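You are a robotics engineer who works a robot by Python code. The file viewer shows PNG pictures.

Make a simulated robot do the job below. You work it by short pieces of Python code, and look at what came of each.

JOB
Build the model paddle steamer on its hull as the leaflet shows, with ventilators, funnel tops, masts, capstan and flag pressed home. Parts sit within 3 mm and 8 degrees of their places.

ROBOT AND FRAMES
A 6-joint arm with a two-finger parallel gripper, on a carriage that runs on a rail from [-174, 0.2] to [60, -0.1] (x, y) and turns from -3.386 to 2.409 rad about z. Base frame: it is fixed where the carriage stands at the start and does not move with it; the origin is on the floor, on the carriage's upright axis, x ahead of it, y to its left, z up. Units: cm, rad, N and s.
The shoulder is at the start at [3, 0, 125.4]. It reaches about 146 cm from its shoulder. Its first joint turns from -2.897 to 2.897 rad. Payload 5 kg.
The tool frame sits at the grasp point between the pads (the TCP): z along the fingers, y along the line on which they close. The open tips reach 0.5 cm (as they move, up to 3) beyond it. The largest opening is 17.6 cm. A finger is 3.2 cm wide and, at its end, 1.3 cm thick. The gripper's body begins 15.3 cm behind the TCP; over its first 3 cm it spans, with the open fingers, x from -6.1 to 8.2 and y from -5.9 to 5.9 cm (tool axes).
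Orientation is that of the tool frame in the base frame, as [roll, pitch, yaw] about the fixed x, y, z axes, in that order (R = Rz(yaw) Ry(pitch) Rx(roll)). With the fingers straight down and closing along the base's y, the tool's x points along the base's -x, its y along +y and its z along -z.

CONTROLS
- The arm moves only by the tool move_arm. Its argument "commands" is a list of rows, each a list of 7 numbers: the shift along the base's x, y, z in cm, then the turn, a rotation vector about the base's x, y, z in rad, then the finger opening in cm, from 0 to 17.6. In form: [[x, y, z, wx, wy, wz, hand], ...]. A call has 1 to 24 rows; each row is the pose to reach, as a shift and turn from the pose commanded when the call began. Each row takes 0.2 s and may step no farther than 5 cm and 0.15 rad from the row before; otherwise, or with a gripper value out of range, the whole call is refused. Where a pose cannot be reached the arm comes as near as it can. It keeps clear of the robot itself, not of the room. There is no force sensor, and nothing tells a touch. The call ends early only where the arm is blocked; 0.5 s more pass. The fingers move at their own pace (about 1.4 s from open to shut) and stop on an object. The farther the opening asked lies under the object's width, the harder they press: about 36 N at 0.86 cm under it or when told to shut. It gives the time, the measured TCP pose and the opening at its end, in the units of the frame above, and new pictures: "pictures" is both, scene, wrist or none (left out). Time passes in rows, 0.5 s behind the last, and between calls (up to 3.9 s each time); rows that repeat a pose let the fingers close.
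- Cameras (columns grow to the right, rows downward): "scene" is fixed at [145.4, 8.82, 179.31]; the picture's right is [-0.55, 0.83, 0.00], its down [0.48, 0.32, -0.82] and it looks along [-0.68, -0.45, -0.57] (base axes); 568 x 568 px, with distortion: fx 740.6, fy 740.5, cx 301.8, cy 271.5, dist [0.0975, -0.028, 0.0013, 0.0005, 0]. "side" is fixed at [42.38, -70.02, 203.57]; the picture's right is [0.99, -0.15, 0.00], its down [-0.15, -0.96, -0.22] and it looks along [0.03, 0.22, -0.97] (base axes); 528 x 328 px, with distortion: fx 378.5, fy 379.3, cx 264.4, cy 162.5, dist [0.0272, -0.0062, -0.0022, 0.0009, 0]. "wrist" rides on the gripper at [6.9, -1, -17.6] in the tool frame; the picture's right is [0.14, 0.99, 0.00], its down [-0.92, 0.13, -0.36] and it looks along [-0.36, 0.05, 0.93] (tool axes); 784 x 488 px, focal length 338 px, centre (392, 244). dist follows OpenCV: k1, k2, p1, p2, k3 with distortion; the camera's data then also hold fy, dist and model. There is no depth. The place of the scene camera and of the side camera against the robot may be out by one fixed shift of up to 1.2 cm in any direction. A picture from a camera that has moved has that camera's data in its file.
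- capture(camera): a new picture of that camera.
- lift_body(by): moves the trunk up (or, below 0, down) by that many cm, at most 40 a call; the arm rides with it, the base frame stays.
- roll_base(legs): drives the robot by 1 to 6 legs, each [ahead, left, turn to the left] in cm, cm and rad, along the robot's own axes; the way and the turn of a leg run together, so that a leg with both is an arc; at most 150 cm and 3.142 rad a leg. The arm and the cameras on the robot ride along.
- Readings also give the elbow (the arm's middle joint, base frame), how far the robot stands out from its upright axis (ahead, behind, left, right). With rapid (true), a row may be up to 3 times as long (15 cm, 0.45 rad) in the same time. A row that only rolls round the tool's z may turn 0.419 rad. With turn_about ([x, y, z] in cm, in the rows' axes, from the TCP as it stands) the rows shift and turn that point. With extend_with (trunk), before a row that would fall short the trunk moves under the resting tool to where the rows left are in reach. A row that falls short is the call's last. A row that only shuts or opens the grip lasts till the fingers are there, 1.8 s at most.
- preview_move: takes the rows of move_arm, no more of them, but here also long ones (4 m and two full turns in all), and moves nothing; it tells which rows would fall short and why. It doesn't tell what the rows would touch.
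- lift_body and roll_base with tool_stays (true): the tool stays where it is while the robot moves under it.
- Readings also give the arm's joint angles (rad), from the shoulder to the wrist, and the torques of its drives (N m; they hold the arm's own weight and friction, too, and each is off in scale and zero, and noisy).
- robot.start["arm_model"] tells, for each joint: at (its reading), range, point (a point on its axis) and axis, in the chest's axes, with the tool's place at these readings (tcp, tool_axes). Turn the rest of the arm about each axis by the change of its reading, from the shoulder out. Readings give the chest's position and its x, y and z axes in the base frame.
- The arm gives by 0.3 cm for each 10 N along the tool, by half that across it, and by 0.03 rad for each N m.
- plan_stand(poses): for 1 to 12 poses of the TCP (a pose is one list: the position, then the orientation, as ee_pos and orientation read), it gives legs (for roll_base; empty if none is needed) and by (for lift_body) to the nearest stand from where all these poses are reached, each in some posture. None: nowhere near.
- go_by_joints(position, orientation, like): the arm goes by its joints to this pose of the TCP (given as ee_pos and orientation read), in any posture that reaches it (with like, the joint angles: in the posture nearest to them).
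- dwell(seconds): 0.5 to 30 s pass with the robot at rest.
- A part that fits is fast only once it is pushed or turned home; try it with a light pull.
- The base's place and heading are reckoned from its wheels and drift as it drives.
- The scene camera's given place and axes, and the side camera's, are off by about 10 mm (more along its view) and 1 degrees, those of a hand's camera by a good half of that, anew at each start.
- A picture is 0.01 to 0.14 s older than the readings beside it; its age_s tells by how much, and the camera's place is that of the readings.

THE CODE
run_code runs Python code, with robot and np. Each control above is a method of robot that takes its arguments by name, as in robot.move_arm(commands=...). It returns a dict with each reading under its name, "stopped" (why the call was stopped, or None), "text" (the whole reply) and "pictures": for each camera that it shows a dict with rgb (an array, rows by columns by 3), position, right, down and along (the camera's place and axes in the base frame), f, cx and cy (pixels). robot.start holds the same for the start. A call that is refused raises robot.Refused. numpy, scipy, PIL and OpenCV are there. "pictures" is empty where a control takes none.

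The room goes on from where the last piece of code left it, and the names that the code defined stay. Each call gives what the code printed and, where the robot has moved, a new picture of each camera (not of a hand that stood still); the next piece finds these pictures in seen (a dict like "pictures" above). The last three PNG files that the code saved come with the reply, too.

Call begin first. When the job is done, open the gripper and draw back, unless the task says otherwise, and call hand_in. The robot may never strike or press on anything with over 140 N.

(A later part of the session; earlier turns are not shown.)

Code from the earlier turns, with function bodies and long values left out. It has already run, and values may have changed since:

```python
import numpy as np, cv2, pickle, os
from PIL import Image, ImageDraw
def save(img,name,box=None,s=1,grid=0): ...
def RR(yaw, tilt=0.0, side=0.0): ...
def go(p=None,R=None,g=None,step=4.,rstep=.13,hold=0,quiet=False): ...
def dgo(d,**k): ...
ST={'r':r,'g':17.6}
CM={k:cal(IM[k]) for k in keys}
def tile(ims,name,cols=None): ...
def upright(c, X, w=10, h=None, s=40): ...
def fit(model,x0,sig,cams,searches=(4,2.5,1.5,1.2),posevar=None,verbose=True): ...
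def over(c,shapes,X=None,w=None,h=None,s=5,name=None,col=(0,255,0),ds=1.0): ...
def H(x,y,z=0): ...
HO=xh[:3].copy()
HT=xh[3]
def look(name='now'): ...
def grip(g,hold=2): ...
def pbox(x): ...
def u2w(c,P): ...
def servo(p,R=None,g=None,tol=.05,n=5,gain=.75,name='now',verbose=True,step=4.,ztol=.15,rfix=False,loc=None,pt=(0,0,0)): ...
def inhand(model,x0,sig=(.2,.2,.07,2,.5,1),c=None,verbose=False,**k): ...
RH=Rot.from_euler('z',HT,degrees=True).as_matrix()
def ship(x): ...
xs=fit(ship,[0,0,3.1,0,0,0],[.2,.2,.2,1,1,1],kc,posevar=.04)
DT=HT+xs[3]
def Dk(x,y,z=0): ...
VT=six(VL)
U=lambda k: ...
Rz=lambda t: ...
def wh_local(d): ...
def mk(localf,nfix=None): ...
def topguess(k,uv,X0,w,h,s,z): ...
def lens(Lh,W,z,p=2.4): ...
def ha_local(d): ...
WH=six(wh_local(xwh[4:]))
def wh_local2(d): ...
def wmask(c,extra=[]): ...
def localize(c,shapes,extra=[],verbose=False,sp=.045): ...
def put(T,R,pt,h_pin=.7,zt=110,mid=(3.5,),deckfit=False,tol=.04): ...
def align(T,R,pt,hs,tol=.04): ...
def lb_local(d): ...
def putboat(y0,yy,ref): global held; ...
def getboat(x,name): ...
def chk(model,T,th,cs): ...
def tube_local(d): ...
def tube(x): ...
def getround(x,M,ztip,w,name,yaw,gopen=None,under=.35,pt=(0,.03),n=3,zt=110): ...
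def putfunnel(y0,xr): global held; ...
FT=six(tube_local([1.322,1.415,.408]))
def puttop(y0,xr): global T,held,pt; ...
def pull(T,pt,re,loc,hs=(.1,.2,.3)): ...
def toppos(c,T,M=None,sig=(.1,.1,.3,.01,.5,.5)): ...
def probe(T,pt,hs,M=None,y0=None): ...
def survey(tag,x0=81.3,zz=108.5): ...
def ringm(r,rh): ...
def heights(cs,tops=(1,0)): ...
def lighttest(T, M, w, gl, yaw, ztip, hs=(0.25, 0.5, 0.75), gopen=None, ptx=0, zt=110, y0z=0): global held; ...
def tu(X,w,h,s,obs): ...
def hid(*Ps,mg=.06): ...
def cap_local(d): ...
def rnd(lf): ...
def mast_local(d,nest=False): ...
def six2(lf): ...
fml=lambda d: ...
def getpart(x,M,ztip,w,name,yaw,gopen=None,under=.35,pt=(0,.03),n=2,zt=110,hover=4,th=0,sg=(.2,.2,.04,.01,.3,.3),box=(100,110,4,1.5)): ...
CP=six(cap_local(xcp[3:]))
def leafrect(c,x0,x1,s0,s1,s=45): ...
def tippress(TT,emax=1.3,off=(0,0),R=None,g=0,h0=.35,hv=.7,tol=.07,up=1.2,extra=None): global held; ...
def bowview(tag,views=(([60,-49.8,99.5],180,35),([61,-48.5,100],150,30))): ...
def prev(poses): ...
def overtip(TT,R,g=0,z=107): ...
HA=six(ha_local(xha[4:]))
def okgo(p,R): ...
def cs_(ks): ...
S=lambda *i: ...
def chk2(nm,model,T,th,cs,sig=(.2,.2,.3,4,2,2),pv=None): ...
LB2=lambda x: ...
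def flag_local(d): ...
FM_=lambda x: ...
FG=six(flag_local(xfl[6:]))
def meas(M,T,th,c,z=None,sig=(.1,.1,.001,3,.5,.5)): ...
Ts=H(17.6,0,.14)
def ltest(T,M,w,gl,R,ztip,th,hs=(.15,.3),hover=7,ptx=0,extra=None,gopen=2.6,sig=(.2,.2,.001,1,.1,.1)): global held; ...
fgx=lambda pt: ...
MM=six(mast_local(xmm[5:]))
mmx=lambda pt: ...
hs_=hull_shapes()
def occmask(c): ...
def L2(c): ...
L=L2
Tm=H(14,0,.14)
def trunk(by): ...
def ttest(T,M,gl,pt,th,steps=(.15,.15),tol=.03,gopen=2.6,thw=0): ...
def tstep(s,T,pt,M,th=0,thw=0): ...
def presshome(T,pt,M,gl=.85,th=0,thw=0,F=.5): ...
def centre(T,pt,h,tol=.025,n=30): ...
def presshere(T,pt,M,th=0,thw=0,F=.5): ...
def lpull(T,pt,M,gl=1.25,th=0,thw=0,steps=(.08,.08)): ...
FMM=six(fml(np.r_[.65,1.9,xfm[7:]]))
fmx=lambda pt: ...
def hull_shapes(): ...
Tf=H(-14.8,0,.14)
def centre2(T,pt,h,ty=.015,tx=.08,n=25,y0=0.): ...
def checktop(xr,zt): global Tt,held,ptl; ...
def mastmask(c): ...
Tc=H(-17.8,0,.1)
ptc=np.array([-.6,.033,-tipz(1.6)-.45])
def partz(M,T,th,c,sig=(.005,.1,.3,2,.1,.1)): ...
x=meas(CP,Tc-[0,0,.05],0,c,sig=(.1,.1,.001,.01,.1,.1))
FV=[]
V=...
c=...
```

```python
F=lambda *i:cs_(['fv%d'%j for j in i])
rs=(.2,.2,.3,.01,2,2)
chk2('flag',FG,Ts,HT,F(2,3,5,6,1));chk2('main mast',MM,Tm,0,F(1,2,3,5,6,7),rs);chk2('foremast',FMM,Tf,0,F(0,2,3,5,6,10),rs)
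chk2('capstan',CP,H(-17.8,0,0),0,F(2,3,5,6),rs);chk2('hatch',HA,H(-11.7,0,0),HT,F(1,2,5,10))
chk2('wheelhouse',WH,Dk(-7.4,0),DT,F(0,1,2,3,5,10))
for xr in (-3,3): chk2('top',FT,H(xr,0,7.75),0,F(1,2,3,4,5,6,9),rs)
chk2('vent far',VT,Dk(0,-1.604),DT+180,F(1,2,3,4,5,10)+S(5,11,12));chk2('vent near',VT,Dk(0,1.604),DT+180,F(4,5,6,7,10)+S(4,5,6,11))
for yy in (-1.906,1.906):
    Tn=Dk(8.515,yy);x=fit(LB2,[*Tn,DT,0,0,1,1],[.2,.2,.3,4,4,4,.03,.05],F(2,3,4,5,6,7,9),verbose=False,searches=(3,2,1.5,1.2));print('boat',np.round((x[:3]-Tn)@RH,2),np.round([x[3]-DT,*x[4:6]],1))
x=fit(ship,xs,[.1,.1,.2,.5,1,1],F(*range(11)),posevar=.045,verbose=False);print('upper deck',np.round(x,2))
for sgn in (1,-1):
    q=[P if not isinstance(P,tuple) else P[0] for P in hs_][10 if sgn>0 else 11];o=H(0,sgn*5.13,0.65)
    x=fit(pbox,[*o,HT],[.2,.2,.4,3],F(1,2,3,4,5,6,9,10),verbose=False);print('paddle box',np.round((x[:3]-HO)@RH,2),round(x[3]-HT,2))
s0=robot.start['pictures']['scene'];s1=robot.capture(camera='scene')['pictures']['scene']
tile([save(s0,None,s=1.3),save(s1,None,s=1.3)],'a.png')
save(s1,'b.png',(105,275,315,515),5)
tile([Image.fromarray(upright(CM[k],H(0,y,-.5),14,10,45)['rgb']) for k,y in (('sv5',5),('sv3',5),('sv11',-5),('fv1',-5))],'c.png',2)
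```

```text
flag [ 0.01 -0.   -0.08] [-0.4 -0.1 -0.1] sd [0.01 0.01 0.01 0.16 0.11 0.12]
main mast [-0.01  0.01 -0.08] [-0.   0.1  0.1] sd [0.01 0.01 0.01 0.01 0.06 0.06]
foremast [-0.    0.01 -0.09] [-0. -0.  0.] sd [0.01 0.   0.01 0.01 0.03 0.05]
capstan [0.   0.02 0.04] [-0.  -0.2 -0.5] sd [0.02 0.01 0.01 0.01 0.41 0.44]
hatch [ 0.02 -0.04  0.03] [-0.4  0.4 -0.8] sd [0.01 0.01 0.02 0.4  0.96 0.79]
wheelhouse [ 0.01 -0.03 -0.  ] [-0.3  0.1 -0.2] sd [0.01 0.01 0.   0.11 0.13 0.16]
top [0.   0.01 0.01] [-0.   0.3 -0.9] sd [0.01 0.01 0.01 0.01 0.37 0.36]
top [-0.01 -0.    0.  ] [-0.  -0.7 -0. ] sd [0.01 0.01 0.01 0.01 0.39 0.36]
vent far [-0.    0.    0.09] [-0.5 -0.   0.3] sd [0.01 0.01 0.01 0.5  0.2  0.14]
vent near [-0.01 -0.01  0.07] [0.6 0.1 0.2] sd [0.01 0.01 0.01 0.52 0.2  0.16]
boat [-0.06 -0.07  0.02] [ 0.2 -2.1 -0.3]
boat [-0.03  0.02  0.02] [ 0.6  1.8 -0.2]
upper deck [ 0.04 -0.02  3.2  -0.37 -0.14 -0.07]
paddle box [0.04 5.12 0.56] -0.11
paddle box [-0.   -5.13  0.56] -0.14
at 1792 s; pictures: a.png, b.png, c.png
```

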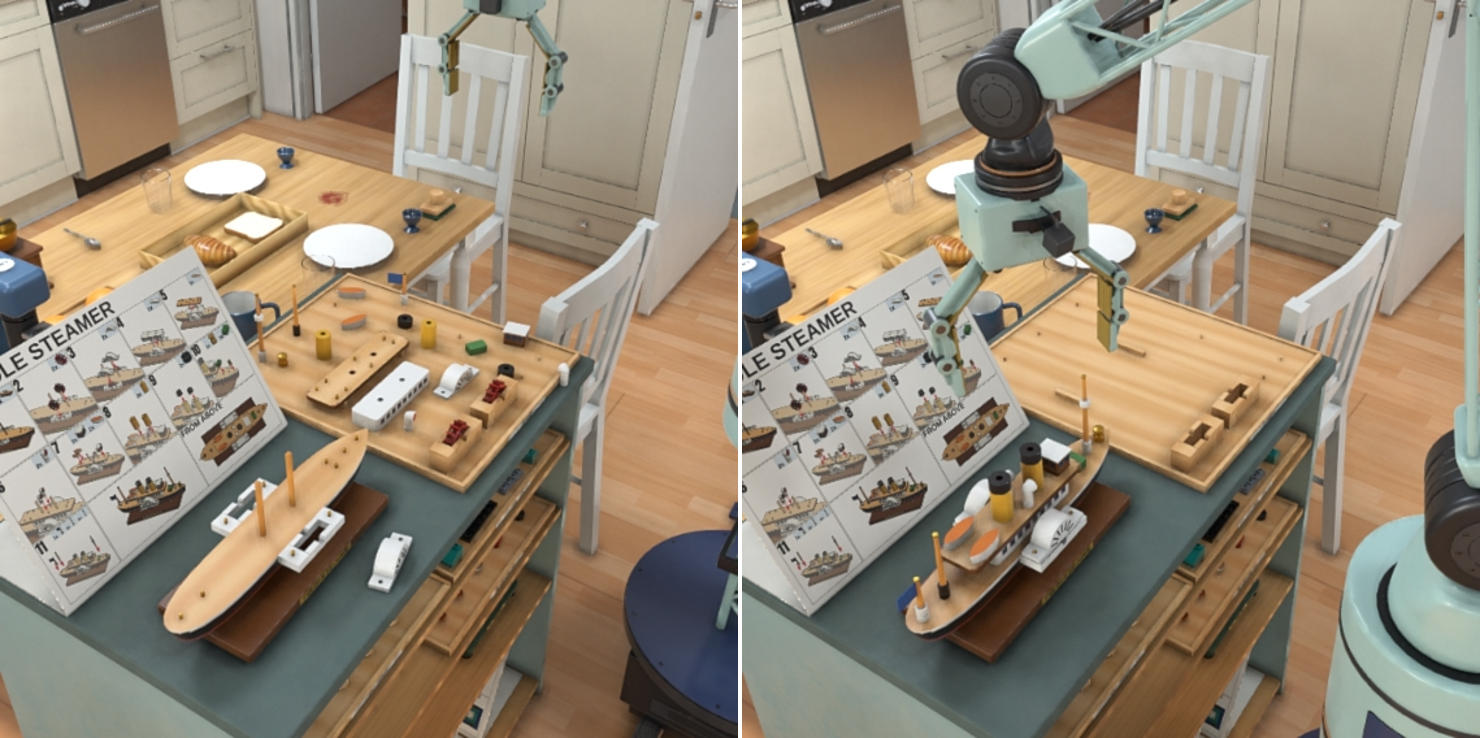

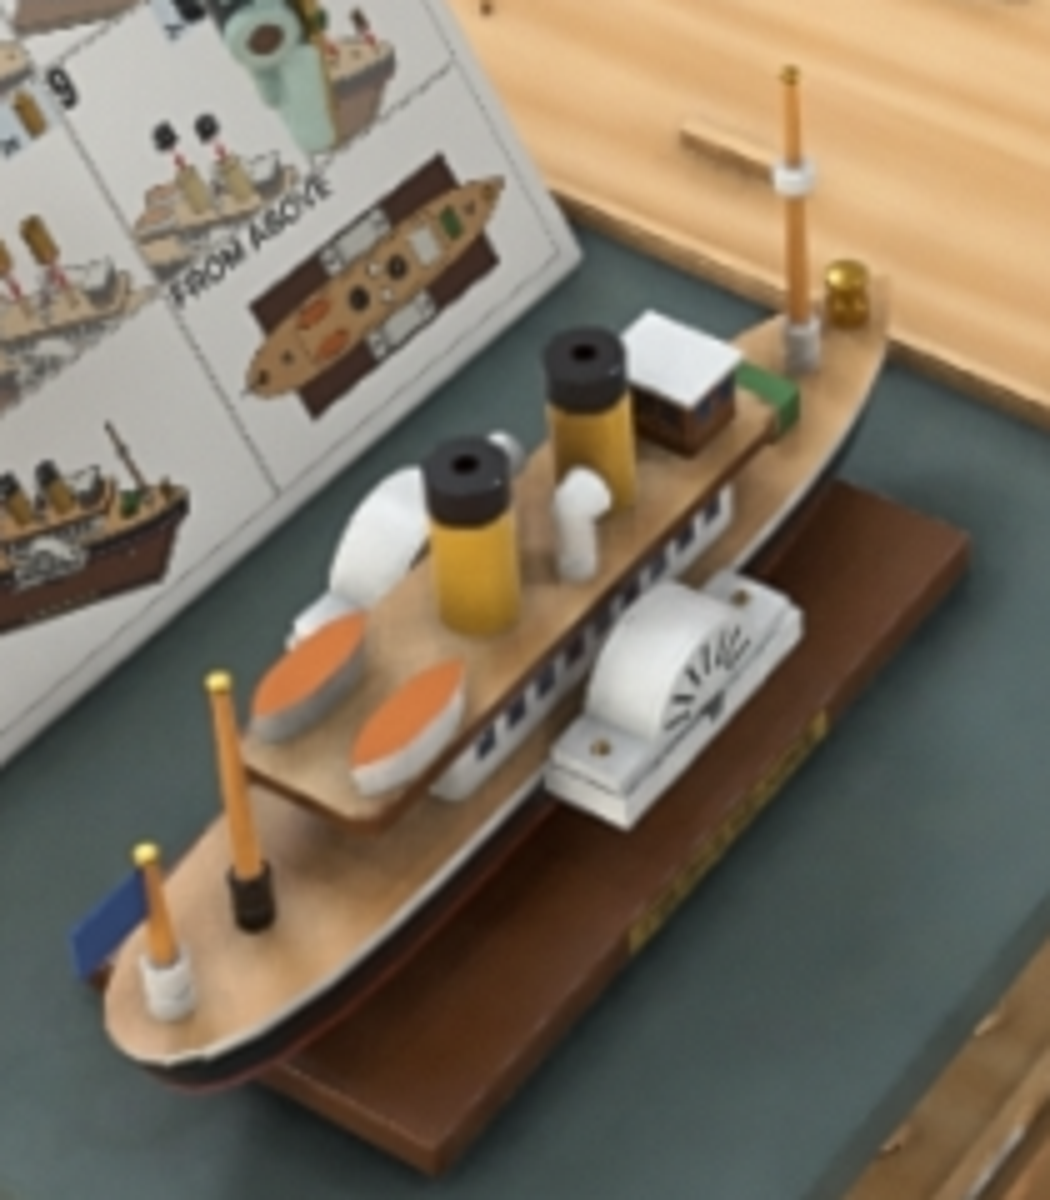

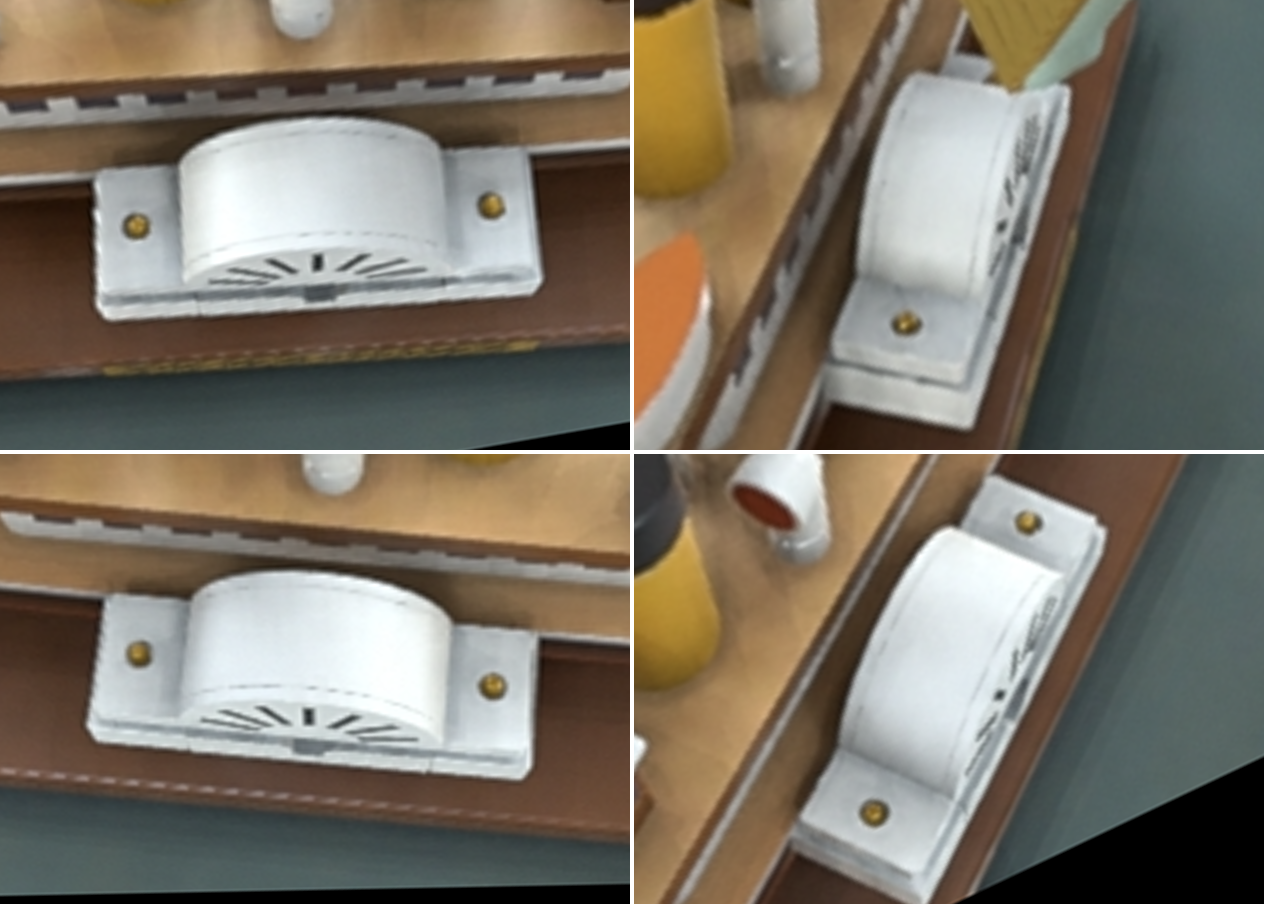

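```python
ok=okgo([70,-54,124],RR(75)) and okgo([42,-56,126],RR(80))
r=robot.dwell(seconds=2);print(ok,r['ee_pos'],r['finger_gap'])
```

```text
True [41.89, -55.9, 125.7] 17.6
at 1798 s; pictures: scene, wrist, side
```

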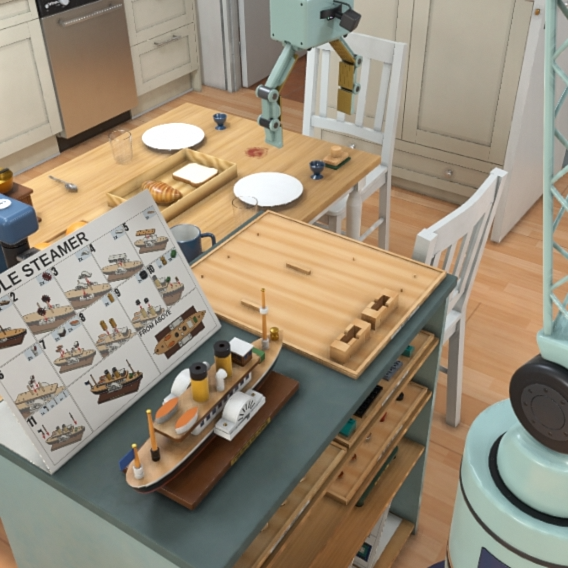

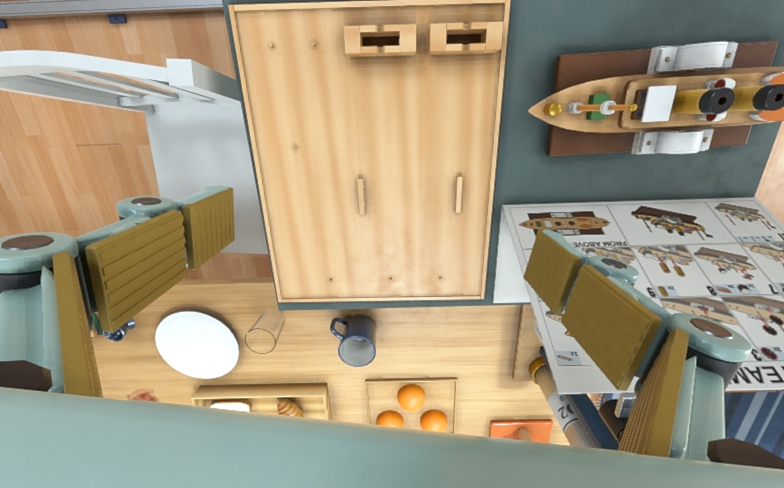

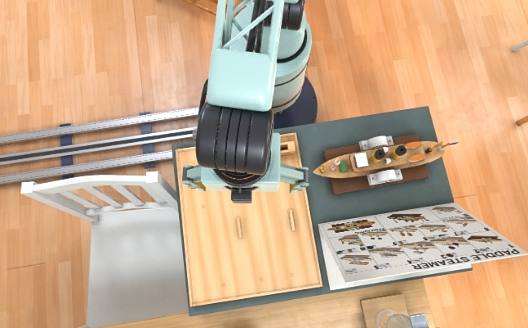

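Request:
hand_in()

```text
Handed in.
```

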